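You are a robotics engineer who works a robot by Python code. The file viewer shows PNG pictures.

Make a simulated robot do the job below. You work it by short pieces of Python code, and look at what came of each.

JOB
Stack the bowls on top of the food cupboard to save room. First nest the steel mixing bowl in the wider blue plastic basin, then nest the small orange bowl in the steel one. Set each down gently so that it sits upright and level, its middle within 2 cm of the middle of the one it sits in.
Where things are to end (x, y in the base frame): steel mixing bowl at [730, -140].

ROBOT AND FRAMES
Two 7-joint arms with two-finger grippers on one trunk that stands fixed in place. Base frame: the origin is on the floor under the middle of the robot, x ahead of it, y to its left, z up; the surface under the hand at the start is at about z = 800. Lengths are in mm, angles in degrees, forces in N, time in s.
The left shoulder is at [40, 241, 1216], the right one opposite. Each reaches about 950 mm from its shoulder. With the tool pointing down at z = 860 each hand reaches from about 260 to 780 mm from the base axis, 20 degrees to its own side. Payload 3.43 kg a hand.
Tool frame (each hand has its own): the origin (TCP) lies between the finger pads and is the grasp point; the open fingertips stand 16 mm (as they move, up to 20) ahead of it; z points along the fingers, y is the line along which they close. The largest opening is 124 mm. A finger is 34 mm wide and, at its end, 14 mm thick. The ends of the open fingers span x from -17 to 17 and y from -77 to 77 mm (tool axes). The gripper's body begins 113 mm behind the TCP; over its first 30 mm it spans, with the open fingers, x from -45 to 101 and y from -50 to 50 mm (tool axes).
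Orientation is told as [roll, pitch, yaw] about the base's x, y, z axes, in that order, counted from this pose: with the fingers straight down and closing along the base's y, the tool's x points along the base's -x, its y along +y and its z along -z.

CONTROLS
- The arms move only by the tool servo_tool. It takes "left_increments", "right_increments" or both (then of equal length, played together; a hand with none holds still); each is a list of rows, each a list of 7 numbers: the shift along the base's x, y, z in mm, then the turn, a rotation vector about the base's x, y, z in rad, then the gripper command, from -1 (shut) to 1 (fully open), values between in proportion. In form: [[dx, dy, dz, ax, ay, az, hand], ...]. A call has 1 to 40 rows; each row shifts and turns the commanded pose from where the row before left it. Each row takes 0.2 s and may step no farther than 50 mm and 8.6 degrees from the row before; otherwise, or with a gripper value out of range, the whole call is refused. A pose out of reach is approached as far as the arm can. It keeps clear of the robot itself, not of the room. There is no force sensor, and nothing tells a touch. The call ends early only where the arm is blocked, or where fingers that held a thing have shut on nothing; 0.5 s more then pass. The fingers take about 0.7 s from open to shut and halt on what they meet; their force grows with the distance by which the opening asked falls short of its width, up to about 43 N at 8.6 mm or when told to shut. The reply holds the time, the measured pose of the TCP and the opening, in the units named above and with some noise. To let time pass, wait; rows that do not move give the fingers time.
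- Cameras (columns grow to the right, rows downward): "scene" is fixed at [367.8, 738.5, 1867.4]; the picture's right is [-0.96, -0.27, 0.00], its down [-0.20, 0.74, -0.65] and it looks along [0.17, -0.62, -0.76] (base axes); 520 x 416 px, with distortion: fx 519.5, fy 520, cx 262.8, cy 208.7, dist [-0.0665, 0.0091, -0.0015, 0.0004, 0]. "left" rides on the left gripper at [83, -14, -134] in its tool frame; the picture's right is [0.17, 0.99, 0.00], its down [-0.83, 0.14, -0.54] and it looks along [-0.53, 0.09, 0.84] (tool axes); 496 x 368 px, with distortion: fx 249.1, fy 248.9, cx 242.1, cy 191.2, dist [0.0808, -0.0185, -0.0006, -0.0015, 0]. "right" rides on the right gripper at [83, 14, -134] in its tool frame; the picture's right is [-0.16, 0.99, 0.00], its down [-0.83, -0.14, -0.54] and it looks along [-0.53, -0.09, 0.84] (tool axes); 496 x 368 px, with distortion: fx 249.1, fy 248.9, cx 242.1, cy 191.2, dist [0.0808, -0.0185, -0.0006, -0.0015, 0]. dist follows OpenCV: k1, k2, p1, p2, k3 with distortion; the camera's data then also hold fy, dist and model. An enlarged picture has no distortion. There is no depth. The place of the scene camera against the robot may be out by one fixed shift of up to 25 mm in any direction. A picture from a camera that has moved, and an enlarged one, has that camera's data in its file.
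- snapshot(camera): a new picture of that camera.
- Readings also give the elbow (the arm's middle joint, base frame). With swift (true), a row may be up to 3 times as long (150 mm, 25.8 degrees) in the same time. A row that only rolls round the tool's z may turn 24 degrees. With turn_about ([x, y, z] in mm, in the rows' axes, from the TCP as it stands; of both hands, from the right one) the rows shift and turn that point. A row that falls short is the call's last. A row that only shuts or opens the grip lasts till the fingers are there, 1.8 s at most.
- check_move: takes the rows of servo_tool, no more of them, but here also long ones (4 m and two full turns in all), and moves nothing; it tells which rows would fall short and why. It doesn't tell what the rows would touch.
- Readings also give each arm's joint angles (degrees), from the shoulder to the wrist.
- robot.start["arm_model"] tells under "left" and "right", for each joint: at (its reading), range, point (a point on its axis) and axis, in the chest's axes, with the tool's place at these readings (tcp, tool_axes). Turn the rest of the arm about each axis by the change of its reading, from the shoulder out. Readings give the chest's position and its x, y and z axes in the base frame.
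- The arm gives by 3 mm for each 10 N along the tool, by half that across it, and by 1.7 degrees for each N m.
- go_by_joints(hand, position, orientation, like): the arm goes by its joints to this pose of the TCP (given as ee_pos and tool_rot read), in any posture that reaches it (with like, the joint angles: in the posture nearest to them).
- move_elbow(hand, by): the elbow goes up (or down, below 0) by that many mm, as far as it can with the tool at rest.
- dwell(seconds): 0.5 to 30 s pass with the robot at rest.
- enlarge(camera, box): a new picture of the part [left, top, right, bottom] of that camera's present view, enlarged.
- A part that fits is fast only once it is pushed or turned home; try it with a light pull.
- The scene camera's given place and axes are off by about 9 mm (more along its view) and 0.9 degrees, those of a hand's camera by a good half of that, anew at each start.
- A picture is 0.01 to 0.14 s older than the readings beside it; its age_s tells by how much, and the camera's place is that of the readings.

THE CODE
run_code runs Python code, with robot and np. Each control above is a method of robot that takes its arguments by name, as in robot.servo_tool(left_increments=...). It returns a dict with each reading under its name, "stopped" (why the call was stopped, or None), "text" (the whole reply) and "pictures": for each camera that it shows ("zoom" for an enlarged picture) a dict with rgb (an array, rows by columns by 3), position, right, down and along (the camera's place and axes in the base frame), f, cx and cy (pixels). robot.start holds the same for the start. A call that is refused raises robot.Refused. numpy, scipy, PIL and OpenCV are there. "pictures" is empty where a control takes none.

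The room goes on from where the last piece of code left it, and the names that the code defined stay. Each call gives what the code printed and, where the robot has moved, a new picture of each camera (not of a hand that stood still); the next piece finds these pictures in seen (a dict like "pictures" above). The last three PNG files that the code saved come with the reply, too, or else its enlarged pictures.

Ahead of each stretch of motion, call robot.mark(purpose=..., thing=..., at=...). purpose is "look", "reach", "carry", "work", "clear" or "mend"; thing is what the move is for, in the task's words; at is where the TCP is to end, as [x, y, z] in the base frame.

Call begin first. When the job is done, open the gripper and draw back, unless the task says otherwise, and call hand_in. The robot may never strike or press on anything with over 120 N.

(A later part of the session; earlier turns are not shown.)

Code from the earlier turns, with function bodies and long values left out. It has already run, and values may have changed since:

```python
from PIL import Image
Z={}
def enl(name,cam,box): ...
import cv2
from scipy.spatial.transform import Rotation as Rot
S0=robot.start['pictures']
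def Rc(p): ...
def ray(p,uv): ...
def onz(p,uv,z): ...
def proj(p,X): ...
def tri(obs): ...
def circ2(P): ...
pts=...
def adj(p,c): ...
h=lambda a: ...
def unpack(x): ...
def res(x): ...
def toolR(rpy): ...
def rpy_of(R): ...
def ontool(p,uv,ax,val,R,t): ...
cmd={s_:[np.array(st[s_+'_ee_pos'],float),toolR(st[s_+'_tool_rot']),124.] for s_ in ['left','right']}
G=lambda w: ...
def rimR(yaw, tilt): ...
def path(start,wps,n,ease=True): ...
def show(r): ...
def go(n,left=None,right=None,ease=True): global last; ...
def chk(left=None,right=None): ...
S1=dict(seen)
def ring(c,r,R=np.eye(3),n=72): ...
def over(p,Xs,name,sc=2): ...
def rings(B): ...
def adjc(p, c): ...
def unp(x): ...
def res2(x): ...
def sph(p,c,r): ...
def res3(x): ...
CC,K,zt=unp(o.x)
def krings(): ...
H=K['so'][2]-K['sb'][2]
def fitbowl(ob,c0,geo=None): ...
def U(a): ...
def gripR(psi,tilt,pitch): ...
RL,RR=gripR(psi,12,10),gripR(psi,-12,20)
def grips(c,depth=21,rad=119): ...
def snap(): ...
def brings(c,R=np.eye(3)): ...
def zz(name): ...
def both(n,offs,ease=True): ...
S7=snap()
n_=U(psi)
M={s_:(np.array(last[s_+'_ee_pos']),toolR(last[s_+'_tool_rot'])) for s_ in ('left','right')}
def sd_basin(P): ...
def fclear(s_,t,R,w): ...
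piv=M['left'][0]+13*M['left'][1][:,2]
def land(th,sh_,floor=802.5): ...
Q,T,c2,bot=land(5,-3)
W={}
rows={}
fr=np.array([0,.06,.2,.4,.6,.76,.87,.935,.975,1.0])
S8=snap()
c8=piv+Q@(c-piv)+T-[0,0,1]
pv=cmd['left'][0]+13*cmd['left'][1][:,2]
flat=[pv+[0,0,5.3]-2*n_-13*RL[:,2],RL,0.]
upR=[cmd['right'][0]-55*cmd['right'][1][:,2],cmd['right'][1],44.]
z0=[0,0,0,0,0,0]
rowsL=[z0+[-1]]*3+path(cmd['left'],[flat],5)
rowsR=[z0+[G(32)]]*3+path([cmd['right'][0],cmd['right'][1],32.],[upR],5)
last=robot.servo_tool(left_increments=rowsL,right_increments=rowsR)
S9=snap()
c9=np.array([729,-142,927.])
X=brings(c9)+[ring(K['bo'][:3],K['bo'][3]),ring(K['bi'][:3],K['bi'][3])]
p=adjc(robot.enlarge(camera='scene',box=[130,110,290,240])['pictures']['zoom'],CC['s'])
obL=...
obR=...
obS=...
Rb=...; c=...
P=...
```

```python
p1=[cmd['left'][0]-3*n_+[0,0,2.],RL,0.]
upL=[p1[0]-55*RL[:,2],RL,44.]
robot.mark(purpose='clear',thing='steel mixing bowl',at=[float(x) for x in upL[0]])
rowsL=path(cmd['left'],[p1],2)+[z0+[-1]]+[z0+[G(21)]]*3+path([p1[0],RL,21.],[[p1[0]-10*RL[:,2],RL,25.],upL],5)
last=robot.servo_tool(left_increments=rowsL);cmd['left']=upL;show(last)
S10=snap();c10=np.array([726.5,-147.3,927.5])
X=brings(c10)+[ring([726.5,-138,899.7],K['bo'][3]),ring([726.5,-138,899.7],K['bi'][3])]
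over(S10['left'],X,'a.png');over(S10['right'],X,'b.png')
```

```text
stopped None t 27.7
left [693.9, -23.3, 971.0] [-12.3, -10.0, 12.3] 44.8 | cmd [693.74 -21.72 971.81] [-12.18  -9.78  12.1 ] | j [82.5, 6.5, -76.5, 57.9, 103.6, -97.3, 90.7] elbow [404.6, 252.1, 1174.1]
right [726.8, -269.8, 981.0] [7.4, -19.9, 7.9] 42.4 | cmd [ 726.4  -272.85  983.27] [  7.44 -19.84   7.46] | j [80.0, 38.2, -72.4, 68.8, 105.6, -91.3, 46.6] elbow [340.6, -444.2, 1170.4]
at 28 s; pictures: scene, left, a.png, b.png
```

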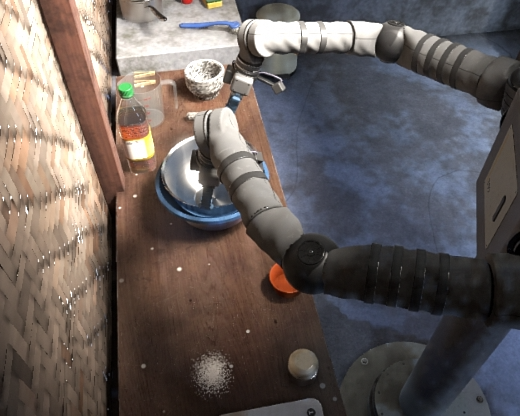

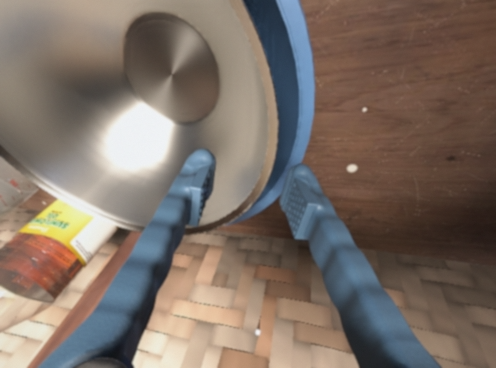

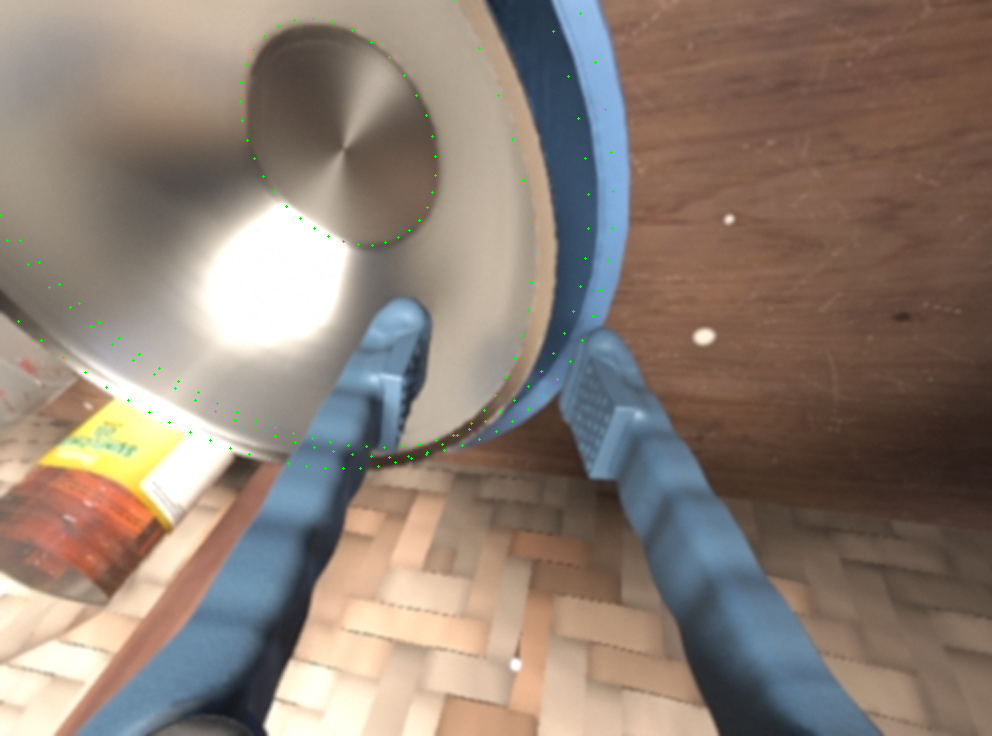

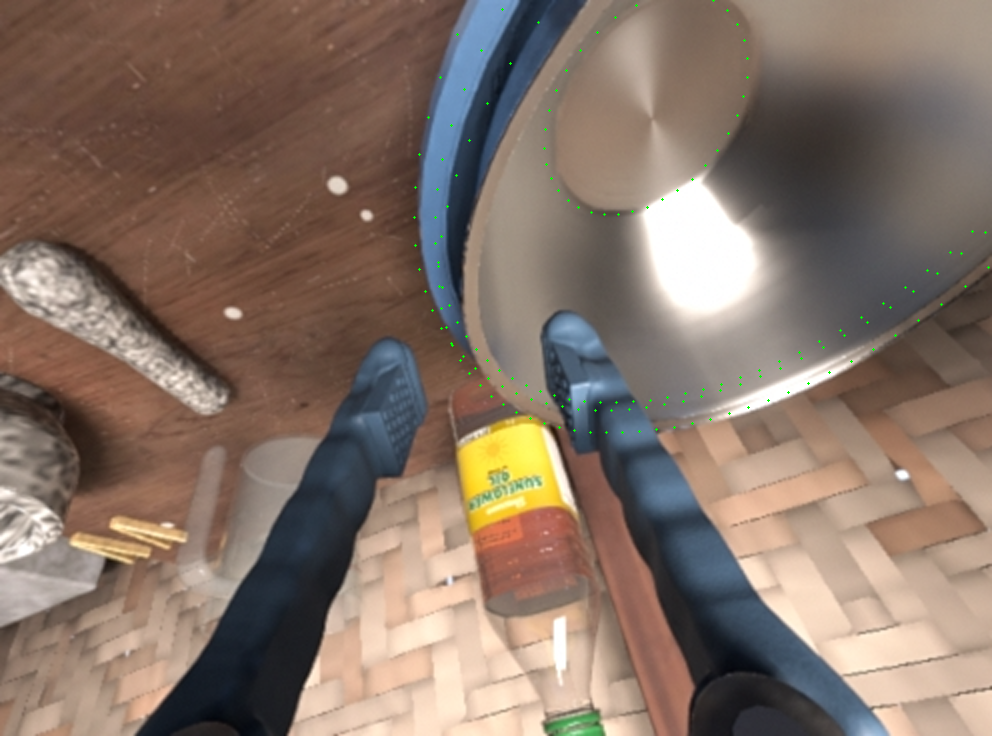

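```python
obL=[(S10['left'],'o',h([(486,0),(520,80),(546,170),(557,250),(549,330),(520,395),(470,441),(410,463),(280,462),(190,433),(90,381),(2,313)])),
(S10['left'],'b',h([(246,100),(262,48),(312,23),(370,42),(418,95),(439,170),(422,226),(375,249),(315,230),(265,175)]))]
obR=[(S10['right'],'o',h([(590,0),(540,72),(497,150),(470,225),(462,295),(474,355),(510,400),(555,424),(680,428),(780,404),(870,362),(940,314),(990,268)])),
(S10['right'],'b',h([(556,130),(577,65),(625,15),(740,12),(759,65),(742,130),(700,181),(622,212),(573,190)]))]
for ob in (obL,obR,obL+obR):
    c,Rb=fitbowl(ob,c10);print('   bottom',c-H*Rb[:,2])
P=np.r_[onz(S10['left'],h([(553,0),(580,75),(596,170),(597,240),(584,315)]),899.7),onz(S10['right'],h([(520,2),(484,75),(456,155),(445,225),(450,280)]),899.7)];print('basin',circ2(P))
Ro=toolR([0,-7,15]);go_=np.array([469.8,73.3,837.])
cmd['right'][0]=np.array(last['right_ee_pos'])*.5+cmd['right'][0]*.5
preO=go_-48*Ro[:,2]
wpR=[(np.array([640,-175,1005.]),toolR([4,-15,10]),80.),(np.array([490,40,960.]),Ro,124.),(preO,Ro,124.)]
wpL=[(np.array([655,110,1025.]),toolR([-7,-6,11]),80.),(np.array([570,340,1055.]),toolR([0,0,10]),124.)]
chk(left=wpL+[wpL[-1]]*5,right=wpR+[(go_,Ro,124),([500,40,990],Ro,85),([715,-143,990],Ro,85),([726,-141,842],Ro,85)])
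```

```text
centre [ 727.6  -137.6   927.44] normal [0.02 3.05] tilt 3.05 rms 0.87
   bottom [ 727.57 -144.08  805.98]
centre [ 724.18 -138.87  930.41] normal [-0.44  1.3 ] tilt 1.37 rms 2.24
   bottom [ 725.11 -141.62  808.82]
centre [ 724.54 -139.08  930.3 ] normal [-0.34  1.38] tilt 1.42 rms 1.95
   bottom [ 725.25 -142.01  808.71]
basin (np.float64(726.6363429823817), np.float64(-133.48348720601325), np.float64(137.02813072679353), np.float64(0.40448572139151895))
every row is in reach
at 28 s; pictures: scene
```

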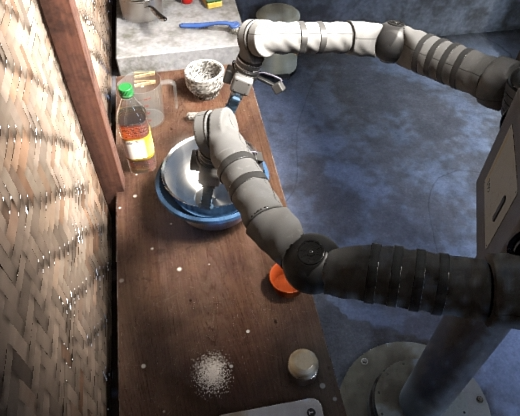

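```python
from scipy.ndimage import map_coordinates,gaussian_filter
print('bottom centre now',tri([(S10['left'],h((344.5,149))),(S10['right'],h((653,120)))]))
print('before release',tri([(S9['left'],h((292,166))),(S9['right'],h((640,124)))]))
print('carried',tri([(S7['left'],h((304,168))),(S7['right'],h((681,143)))]))
def edges(p,c,R,r,w=3,n=120,mask=None,thr=6):
    X=ring(c,r,R,n);X2=ring(c,r+1,R,n);cc=(X-p['position'])@Rc(p).T
    ok=(cc[:,2]>10)&(np.hypot(cc[:,0],cc[:,1])<1.3*cc[:,2])
    a=proj(p,X)[ok];b=proj(p,X2)[ok];im=gaussian_filter(p['rgb'].astype(float),(0.6,0.6,0));out=[]
    t=np.arange(-w,w+.01,.25)
    for q,q2 in zip(a,b):
        if not(4<q[0]<im.shape[1]-4 and 4<q[1]<im.shape[0]-4):continue
        if mask and not mask(*q):continue
        d=(q2-q)/np.linalg.norm(q2-q);L=q+t[:,None]*d
        v=np.array([map_coordinates(im[...,k],[L[:,1],L[:,0]],order=1) for k in range(3)]).T
        gmag=np.linalg.norm(np.gradient(v,.25,axis=0),axis=1);i=gmag.argmax()
        if gmag[i]>thr and 0<i<len(t)-1: out.append(L[i])
    return np.array(out)
over(S10['left'],brings(c,Rb),'a.png');over(S10['right'],brings(c,Rb),'b.png')
p=adjc(robot.enlarge(camera='scene',box=[130,110,290,240])['pictures']['zoom'],CC['s']);over(p,brings(c,Rb),'c.png');Z['s10']=p
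```

```text
bottom centre now (array([ 724.16, -142.9 ,  808.78]), [np.float64(0.07759105798518999), np.float64(0.07759105798510521)])
before release (array([ 725.71, -149.32,  808.14]), [np.float64(0.5868519260927484), np.float64(0.5868519260929689)])
carried (array([ 727.61, -137.46,  887.6 ]), [np.float64(1.804360012294862), np.float64(1.804360012294989)])
at 28 s; pictures: a.png, b.png, c.png
```

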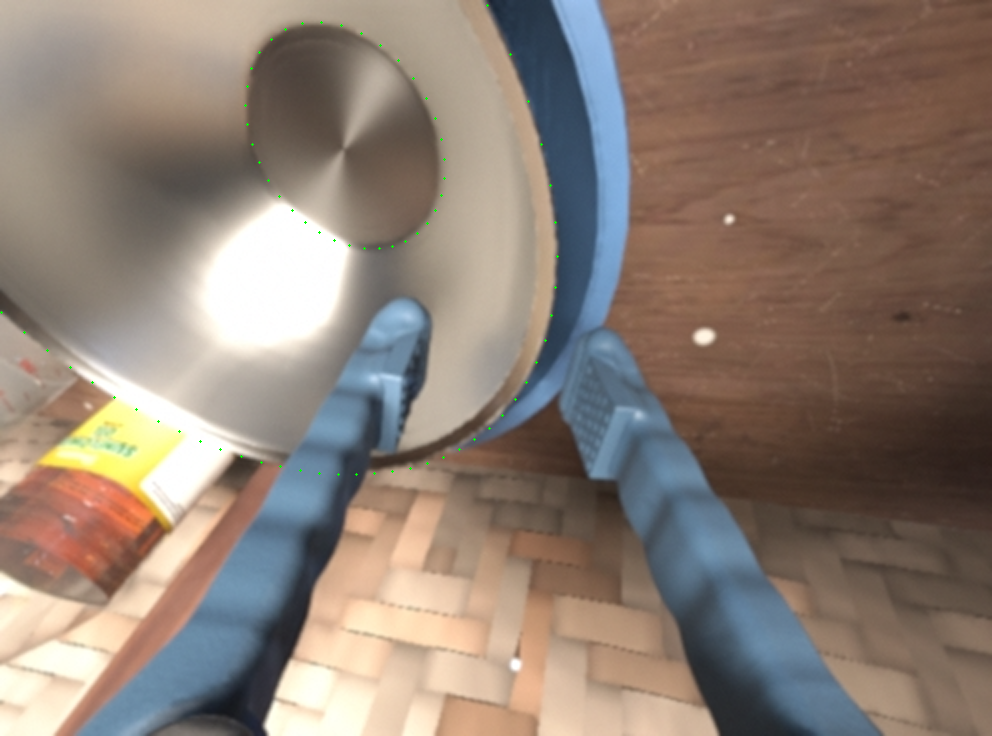

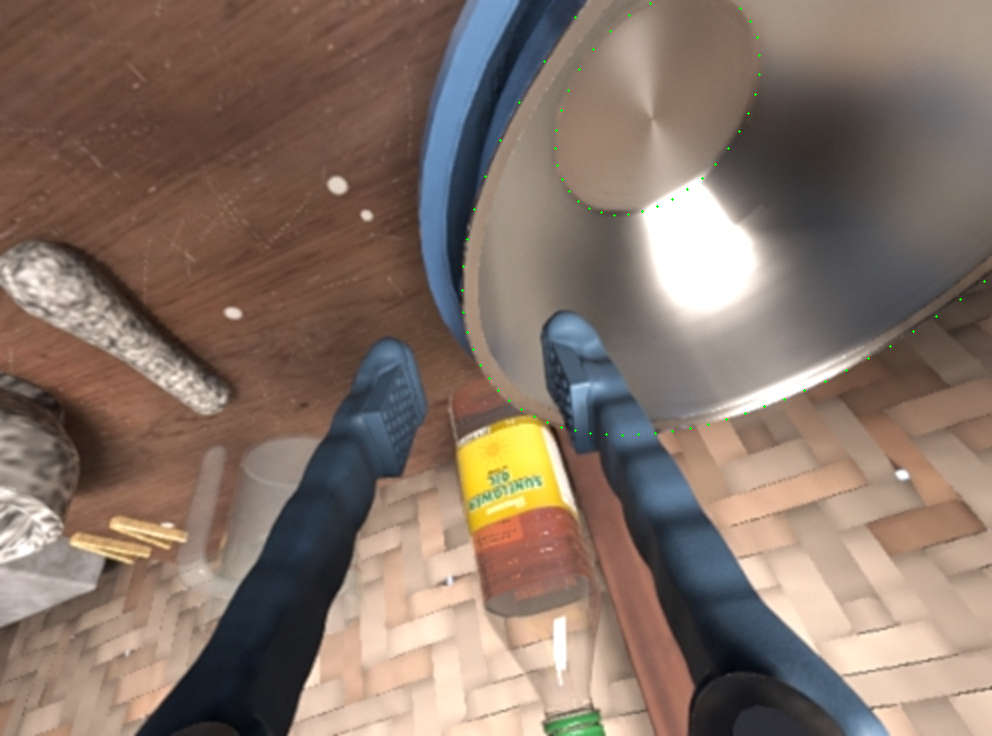

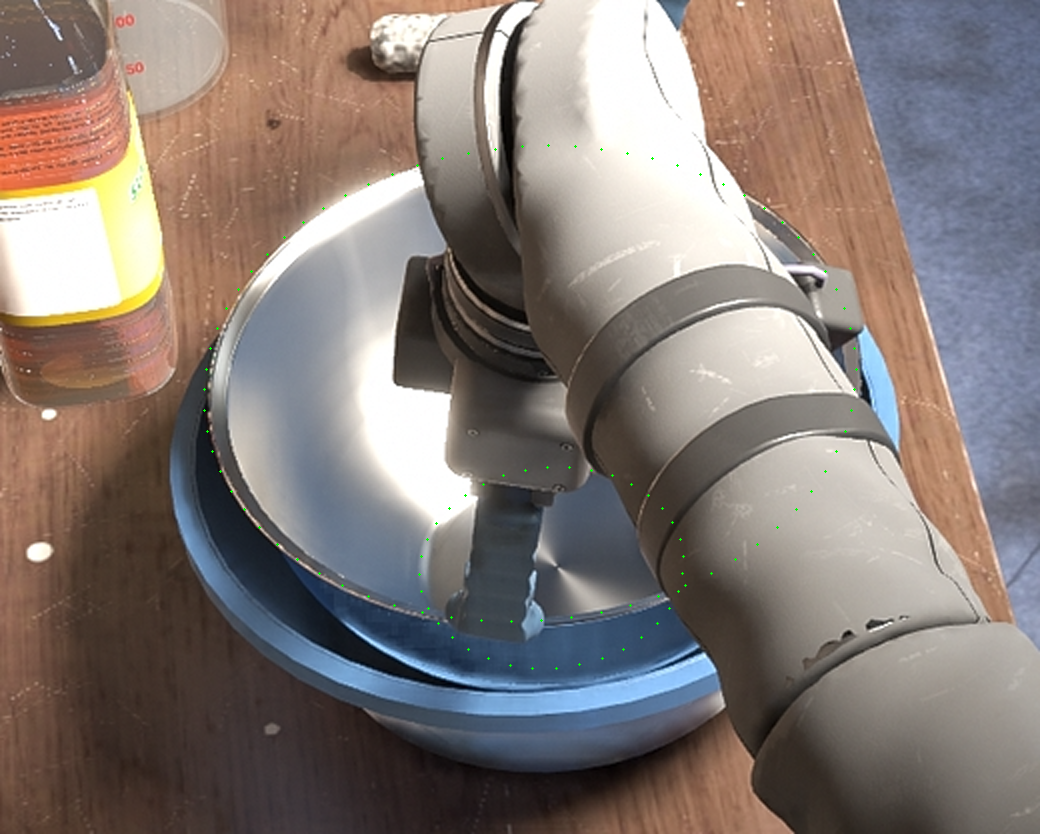

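```python
robot.mark(purpose='reach',thing='small orange bowl',at=[float(x) for x in go_])
rowsL=path(cmd['left'],wpL,14)+[z0+[1]]*3
rowsR=path(cmd['right'],wpR,17)
print(max(np.linalg.norm(x[:3]) for x in rowsR+rowsL))
last=robot.servo_tool(left_increments=rowsL,right_increments=rowsR);cmd['left']=list(wpL[-1]);cmd['right']=list(wpR[-1]);show(last)
S11=snap()
over(S11['right'],[ring(K['oo'][:3],K['oo'][3]),ring(K['ob'][:3],K['ob'][3])],'a.png')
p=adjc(robot.enlarge(camera='scene',box=[140,120,280,235])['pictures']['zoom'],CC['s']);over(p,[],'c.png');Z['s11']=p
```

```text
49.63073293403733
stopped None t 31.6
left [569.8, 338.5, 1053.2] [0.0, -0.2, 10.1] 123.8 | cmd [ 570.  340. 1055.] [ 0.  0. 10.] | j [94.2, 51.9, -83.0, 88.6, 136.0, -124.8, 90.9] elbow [289.1, 508.9, 1237.8]
right [463.4, 72.1, 885.4] [0.1, -7.1, 15.1] 121.9 | cmd [464.15  71.79 884.64] [-0. -7. 15.] | j [82.3, 8.9, -95.3, 98.2, 105.2, -99.6, 106.4] elbow [401.0, -267.3, 1166.6]
at 32 s; pictures: scene, right, left, a.png, c.png
```

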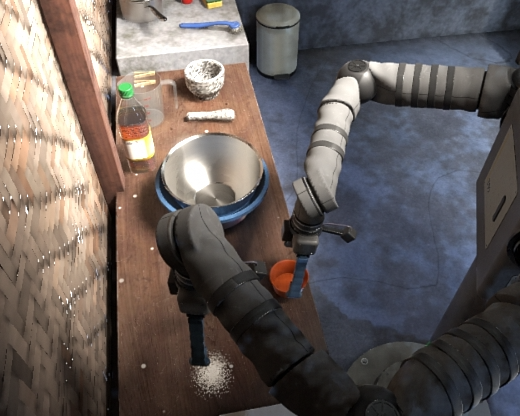

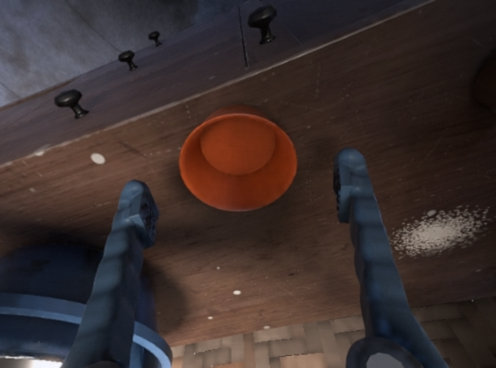

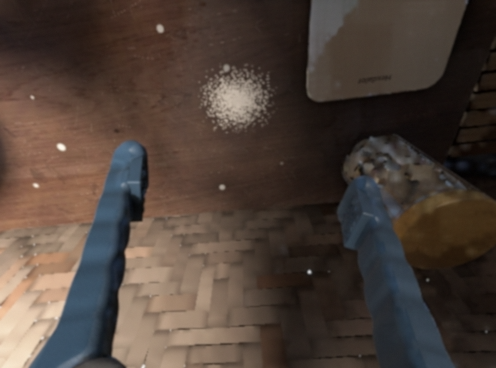

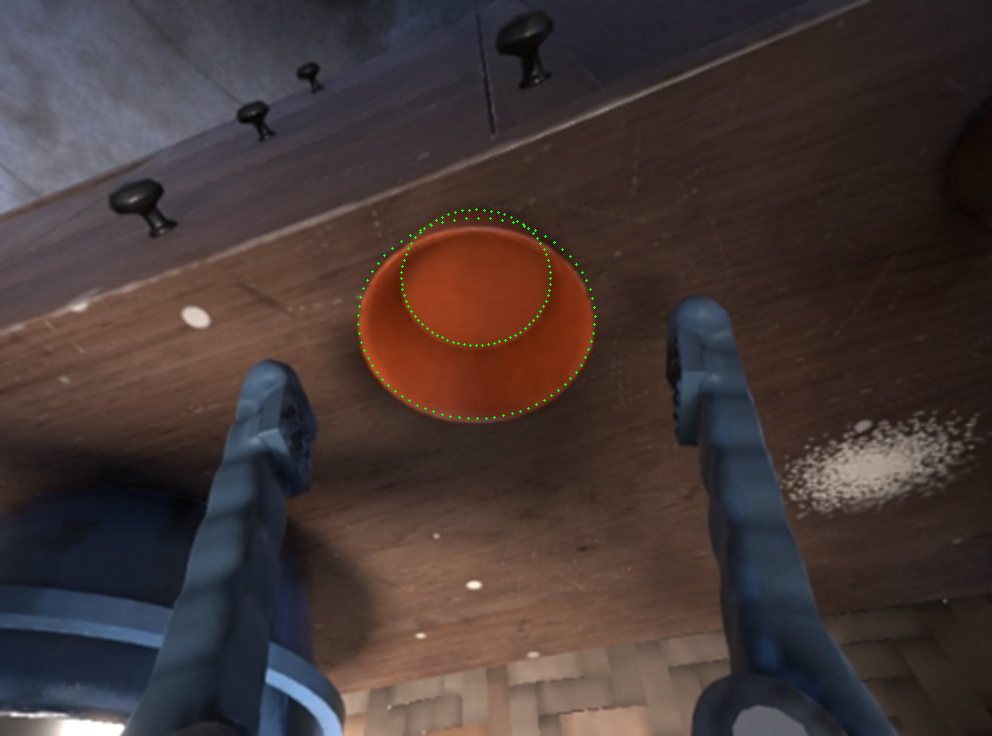

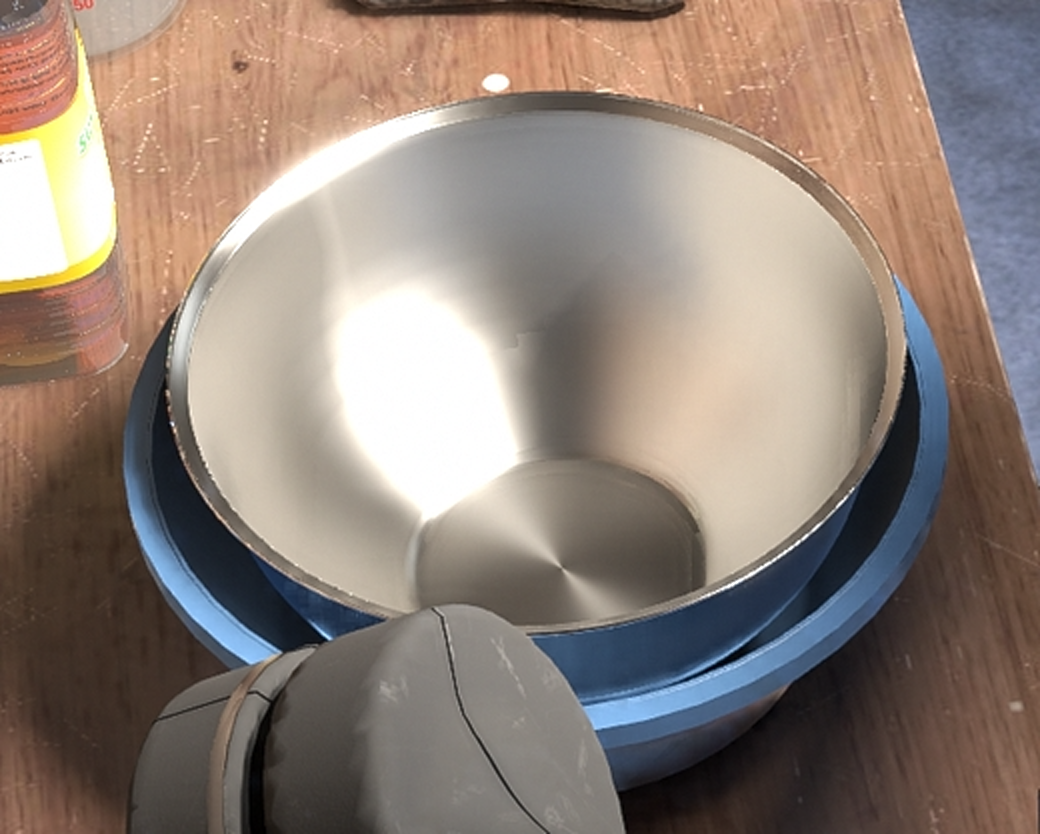

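```python
v=h([(360,322),(375,272),(420,237),(478,225),(540,238),(580,275),(595,322),(578,372),(535,409),(478,422),(420,410),(377,374)])
for z in (843,845,847): print(z,np.array(circ2(onz(S11['right'],v,z))))
obS=[(Z['s11'],'o',h([(166,380),(180,300),(225,228),(400,116),(480,97),(560,91),(660,100),(770,139),(850,203),(895,275),(908,350),(892,430),(840,510),(760,574),(660,617),(560,633),(380,617),(290,576),(215,505),(180,445)])),
(Z['s11'],'b',h([(417,580),(430,528),(480,480),(560,459),(640,474),(690,515),(706,565)]))]
cS,RbS=fitbowl(obS,c);print(cS-H*RbS[:,2], onz(Z['s11'],h((561,569)),808))
oc=np.array(circ2(onz(S11['right'],v,845.5)))
assert np.hypot(oc[0]-470,oc[1]-73.5)<6
go_=np.array([oc[0]+0.5,oc[1],835.])
rowsR=path(cmd['right'],[(go_,Ro,120.)],4)+[z0+[G(98)]]+[z0+[G(84)]]*2
last=robot.servo_tool(right_increments=rowsR);cmd['right']=[go_,Ro,84.];show(last);g12=last
S12=snap();over(S12['right'],[ring([oc[0],oc[1],845.5],oc[2])],'a.png')
```

```text
843 [473.02  74.24  46.67   0.26]
845 [471.66  74.09  46.11   0.26]
847 [470.31  73.94  45.55   0.26]
centre [ 718.31 -130.8   938.32] normal [-0.51  1.35] tilt 1.45 rms 0.9
[ 719.39 -133.67  816.73] [[ 722.71 -141.38  808.  ]]
stopped None t 34.0
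left [569.8, 338.5, 1053.1] [0.0, -0.2, 10.1] 123.8 | cmd [ 570.  340. 1055.] [ 0.  0. 10.] | j [94.1, 51.9, -83.0, 88.6, 136.0, -124.8, 90.9] elbow [288.8, 506.1, 1235.6]
right [470.6, 73.7, 836.7] [0.1, -7.0, 15.0] 94.6 | cmd [471.83  74.05 835.  ] [-0. -7. 15.] | j [77.1, 8.0, -96.9, 93.8, 98.9, -96.1, 102.5] elbow [395.6, -260.5, 1129.9]
at 34 s; pictures: scene, right, a.png
```

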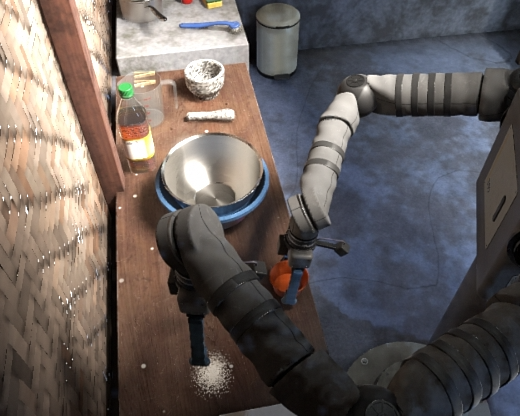

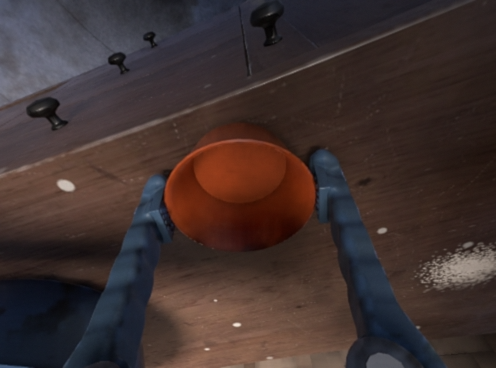

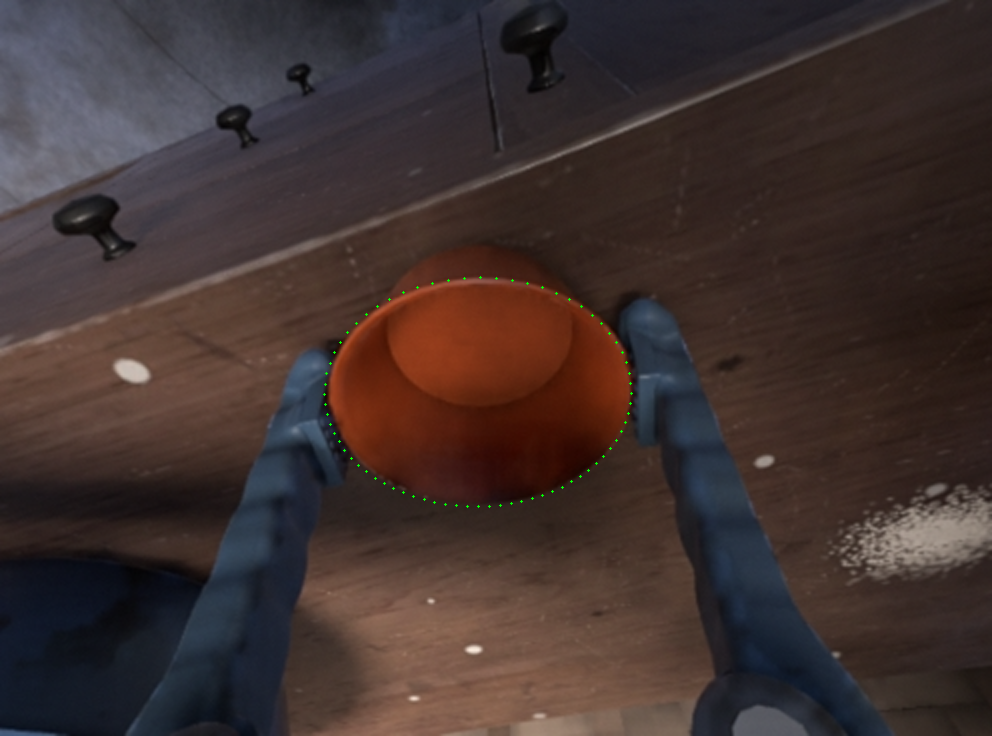

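```python
tgt=np.array([725,-141.5,844.])
robot.mark(purpose='carry',thing='small orange bowl',at=[float(x) for x in tgt])
wp=[(np.array(p_,float),Ro,84.) for p_ in ([485,62,940],[560,0,1006],[660,-87,1004],[718,-136,950],[725,-141.5,885])]
go(18,right=wp)
S13=snap();d=np.array(last['right_ee_pos'])-g12['right_ee_pos']
over(S13['right'],[ring(np.array([oc[0],oc[1],845.5])+d,oc[2])]+brings(c,Rb),'a.png');print(np.array([oc[0],oc[1],845.5])+d)
```

```text
stopped None t 38.2
left [569.9, 338.5, 1053.1] [0.0, -0.2, 10.1] 123.8 | cmd [ 570.  340. 1055.] [ 0.  0. 10.] | j [94.2, 51.9, -83.0, 88.6, 136.0, -124.8, 90.9] elbow [290.2, 507.2, 1238.6]
right [724.2, -141.6, 886.8] [0.2, -7.0, 15.0] 94.6 | cmd [ 725.  -141.5  885. ] [-0. -7. 15.] | j [78.8, 13.9, -80.4, 46.4, 104.8, -96.8, 46.4] elbow [394.6, -298.5, 1148.9]
[ 724.93 -141.25  895.6 ]
at 38 s; pictures: scene, right, a.png
```

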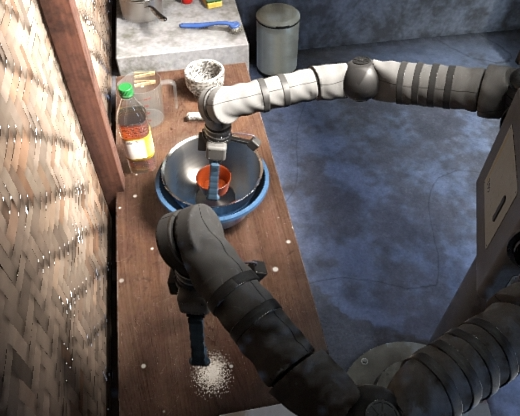

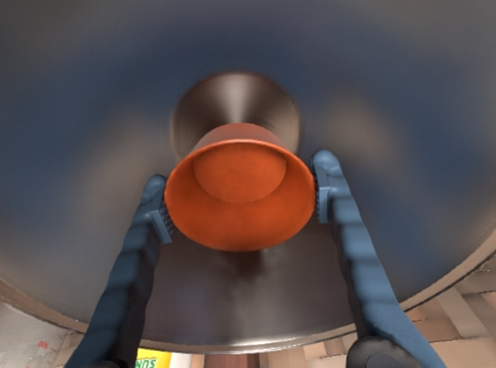

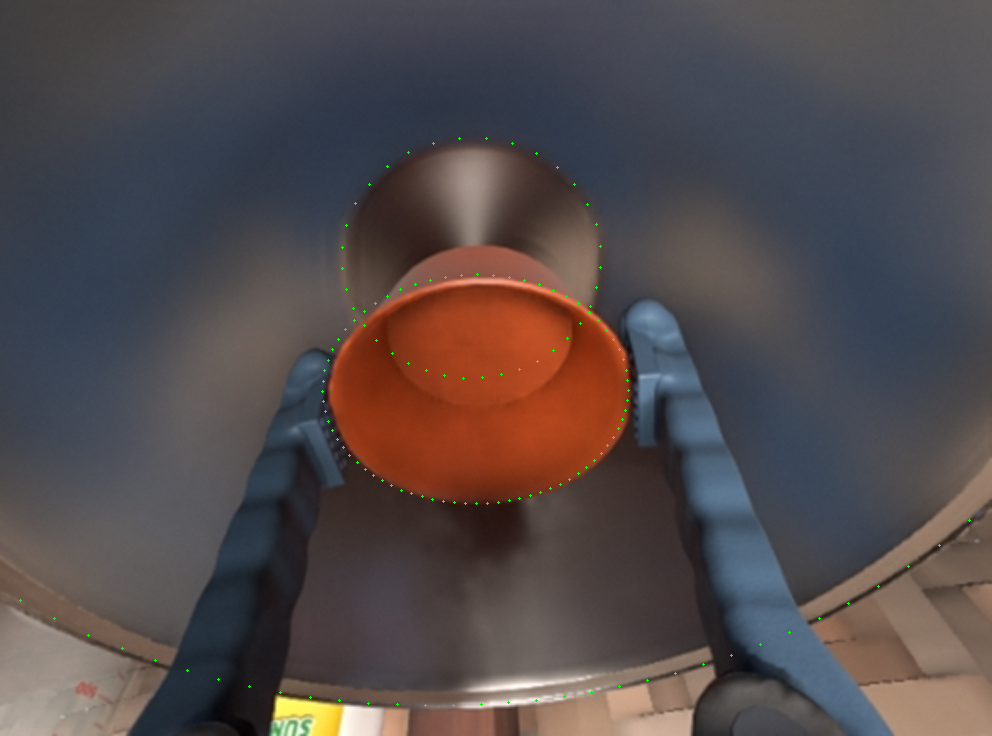

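```python
end=np.array([725.3,-141.7,843.7]);d=end-cmd['right'][0]
fr=np.array([0,.15,.45,.72,.88,.96,1.0])
last=robot.servo_tool(right_increments=[[float(x) for x in np.r_[d*f,0,0,0,G(84)]] for f in np.diff(fr)]);cmd['right']=[end,Ro,84.];show(last)
S14=snap();d=np.array(last['right_ee_pos'])-g12['right_ee_pos']
over(S14['right'],[ring(np.array([oc[0],oc[1],845.5])+d,oc[2])]+brings(c,Rb),'a.png');print(np.array([oc[0],oc[1],845.5])+d)
```

```text
stopped None t 39.7
left [569.7, 338.4, 1053.2] [0.0, -0.2, 10.1] 123.8 | cmd [ 570.  340. 1055.] [ 0.  0. 10.] | j [94.2, 51.9, -83.0, 88.6, 136.0, -124.8, 90.9] elbow [290.2, 507.2, 1238.6]
right [723.0, -141.9, 845.6] [0.0, -7.0, 15.0] 94.6 | cmd [ 725.3 -141.7  843.7] [-0. -7. 15.] | j [75.7, 12.3, -80.4, 42.9, 101.4, -92.5, 43.0] elbow [393.4, -288.8, 1128.9]
[ 723.73 -141.55  854.4 ]
at 40 s; pictures: scene, right, a.png
```

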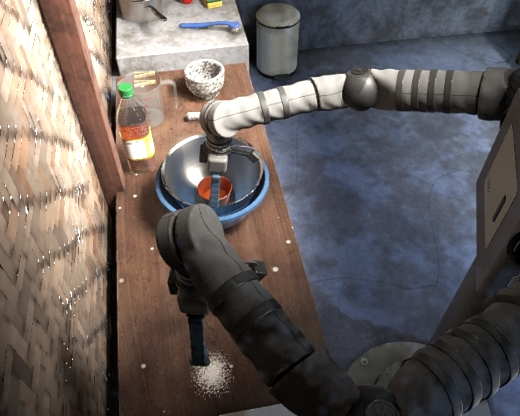

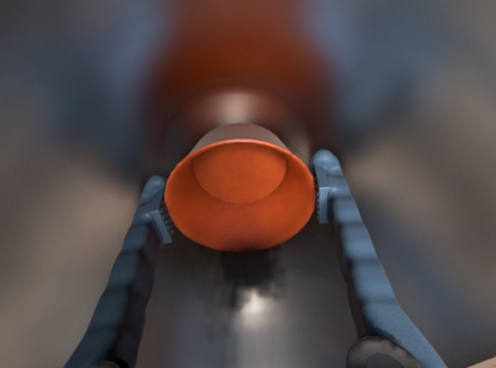

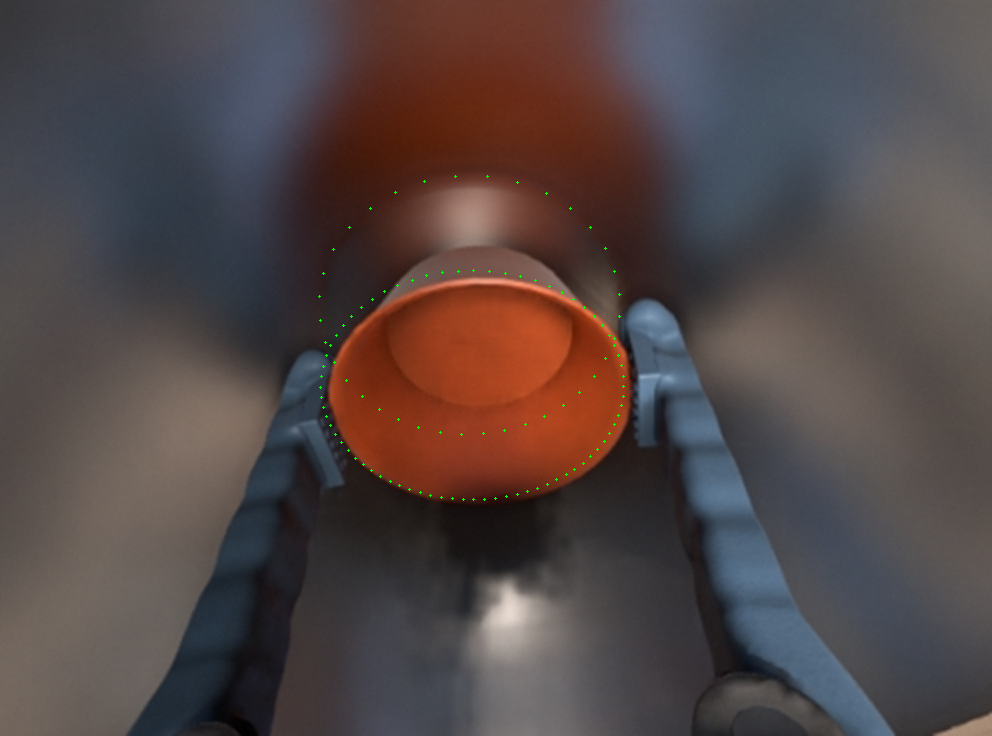

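```python
fin=np.array([590,-190,1050.])
robot.mark(purpose='clear',thing='small orange bowl',at=[float(x) for x in fin])
wp=[(end-60*Ro[:,2],Ro,112.),(np.array([695,-152,990.]),Ro,120.),(fin,toolR([0,0,15]),124.)]
rowsR=[z0+[G(100)]]+[z0+[G(112)]]*2+path([end,Ro,112.],wp,11)
last=robot.servo_tool(right_increments=rowsR);cmd['right']=list(wp[-1]);show(last)
S15=snap();over(S15['right'],[],'a.png')
p=adjc(robot.enlarge(camera='scene',box=[140,120,280,235])['pictures']['zoom'],CC['s']);over(p,[],'b.png');Z['s15']=p
Image.fromarray(np.hstack([S1['scene']['rgb'],S15['scene']['rgb']])).save('c.png')
```

```text
stopped None t 43.6
left [569.8, 338.6, 1053.1] [0.0, -0.2, 10.1] 123.8 | cmd [ 570.  340. 1055.] [ 0.  0. 10.] | j [94.1, 51.9, -83.0, 88.6, 136.0, -124.8, 90.9] elbow [288.1, 508.9, 1237.6]
right [588.5, -189.9, 1050.6] [0.3, -0.3, 15.0] 122.4 | cmd [ 590. -190. 1050.] [ 0.  0. 15.] | j [95.4, 35.1, -85.6, 85.4, 135.2, -120.5, 76.9] elbow [354.6, -427.5, 1248.5]
at 44 s; pictures: scene, right, a.png, b.png, c.png
```

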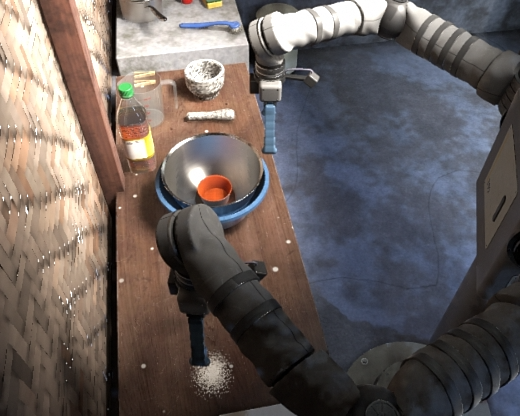

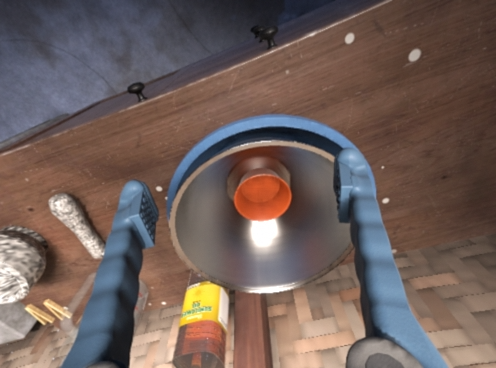

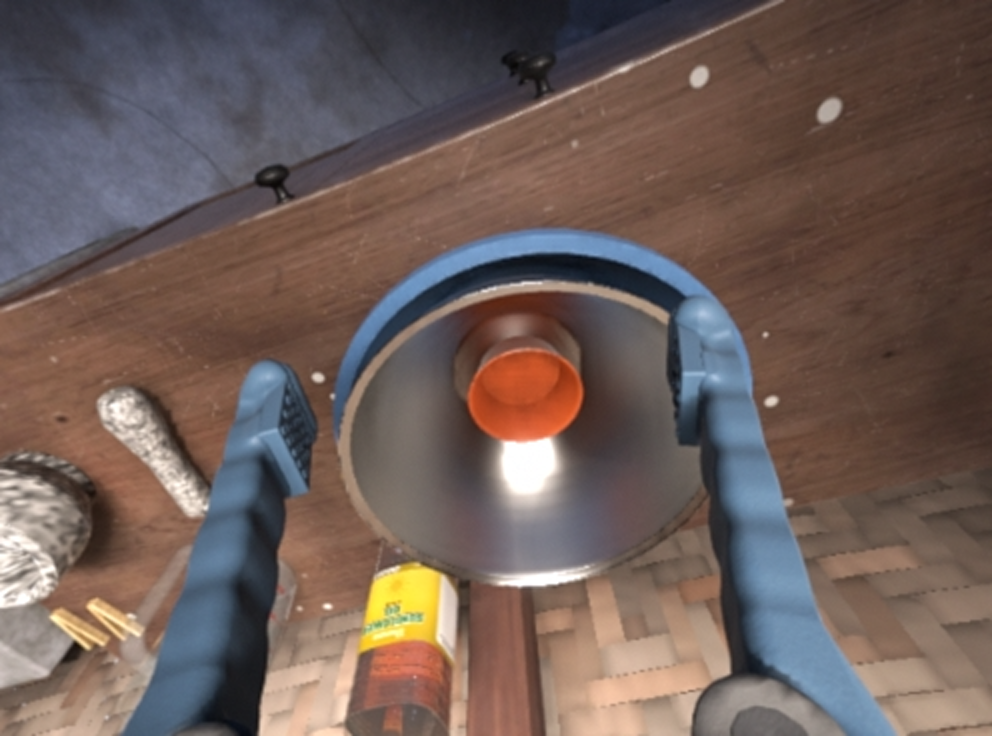

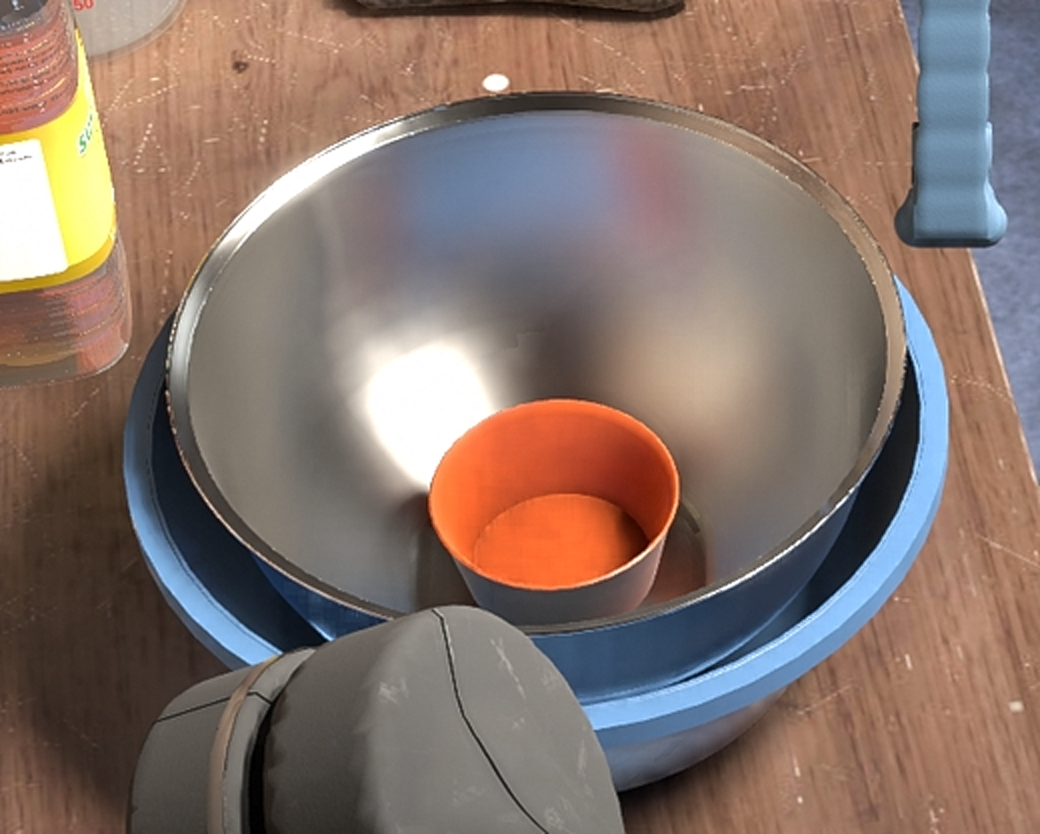

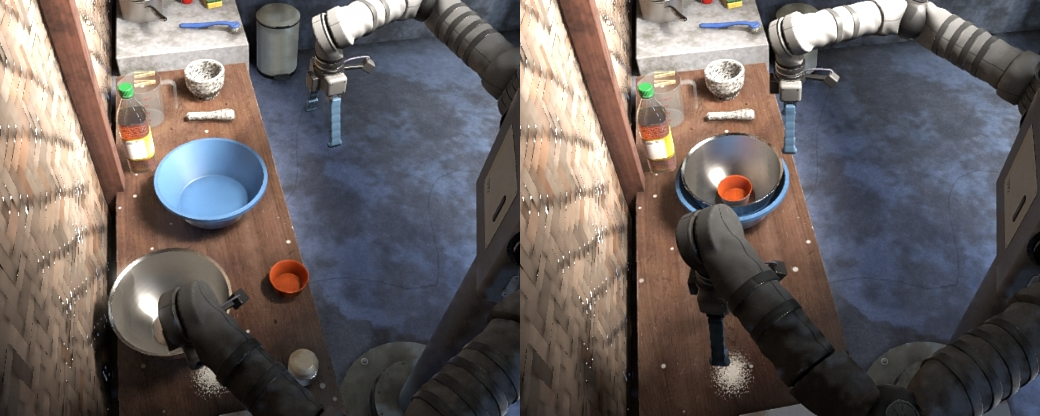

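```python
pr=S15['right'];ps=Z['s15']
obR=[(pr,'o',h([(339,445),(352,390),(395,332),(460,294),(530,280),(600,286),(660,309),(352,502),(400,551),(460,578),(530,587),(600,573),(660,541),(705,497)]))]
obS=[(ps,)+o_[1:] for o_ in obS]
cF,RF=fitbowl(obR+obS,c);print('steel bottom',cF-H*RF[:,2])
cO,RO=fitbowl([(pr,'o',h([(467,397),(480,365),(525,347),(567,363),(584,395),(570,425),(525,443),(483,428)])),
(ps,'o',h([(428,500),(445,452),(490,415),(560,398),(630,415),(668,450),(680,490),(662,537),(615,574),(550,591),(485,577),(443,543)]))],[725,-141,854],geo={'o':(0,46)})
P=onz(ps,h([(123,450),(137,375),(165,320),(135,530),(175,600),(240,655),(620,728),(750,685),(860,605),(930,505),(948,420),(935,345),(900,280)]),899.7);print('basin scene',np.array(circ2(P)))
P0=onz(adjc(Z['s_basin'],CC['s']),pts['s_basin'][:10],899.7);print('basin start',np.array(circ2(P0)))
a=S0['scene']['rgb'][55:185,105:250];b=S15['scene']['rgb'][55:185,105:250]
Image.fromarray(cv2.resize(np.hstack([a,b]),None,fx=3.5,fy=3.5,interpolation=cv2.INTER_CUBIC)).save('a.png')
```

```text
centre [ 721.85 -138.75  929.55] normal [-0.87  1.91] tilt 2.1 rms 1.36
steel bottom [ 723.7  -142.81  808.  ]
centre [ 721.68 -139.23  853.61] normal [-0.93  1.62] tilt 1.87 rms 0.91
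basin scene [ 722.76 -133.21  146.85    0.53]
basin start [ 727.7  -136.11  145.88    1.3 ]
at 44 s; pictures: a.png
```

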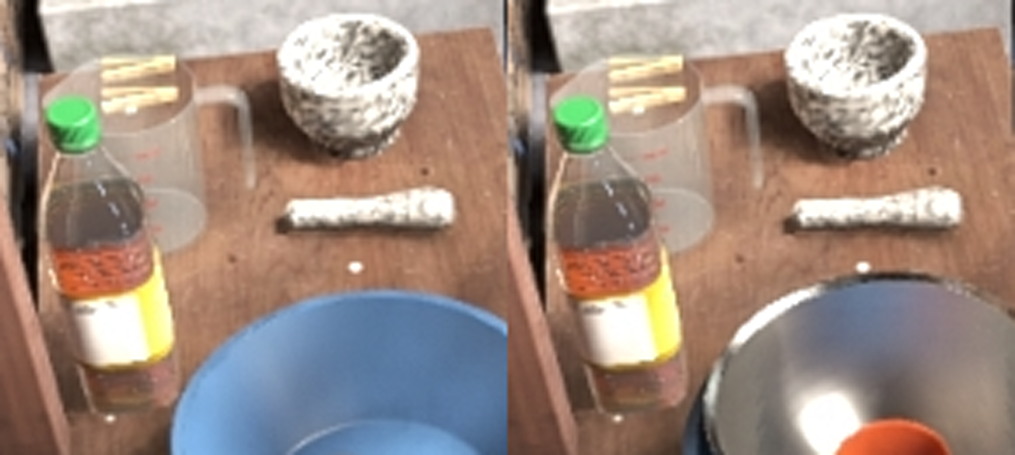

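Request:
hand_in()

```text
Handed in.
```

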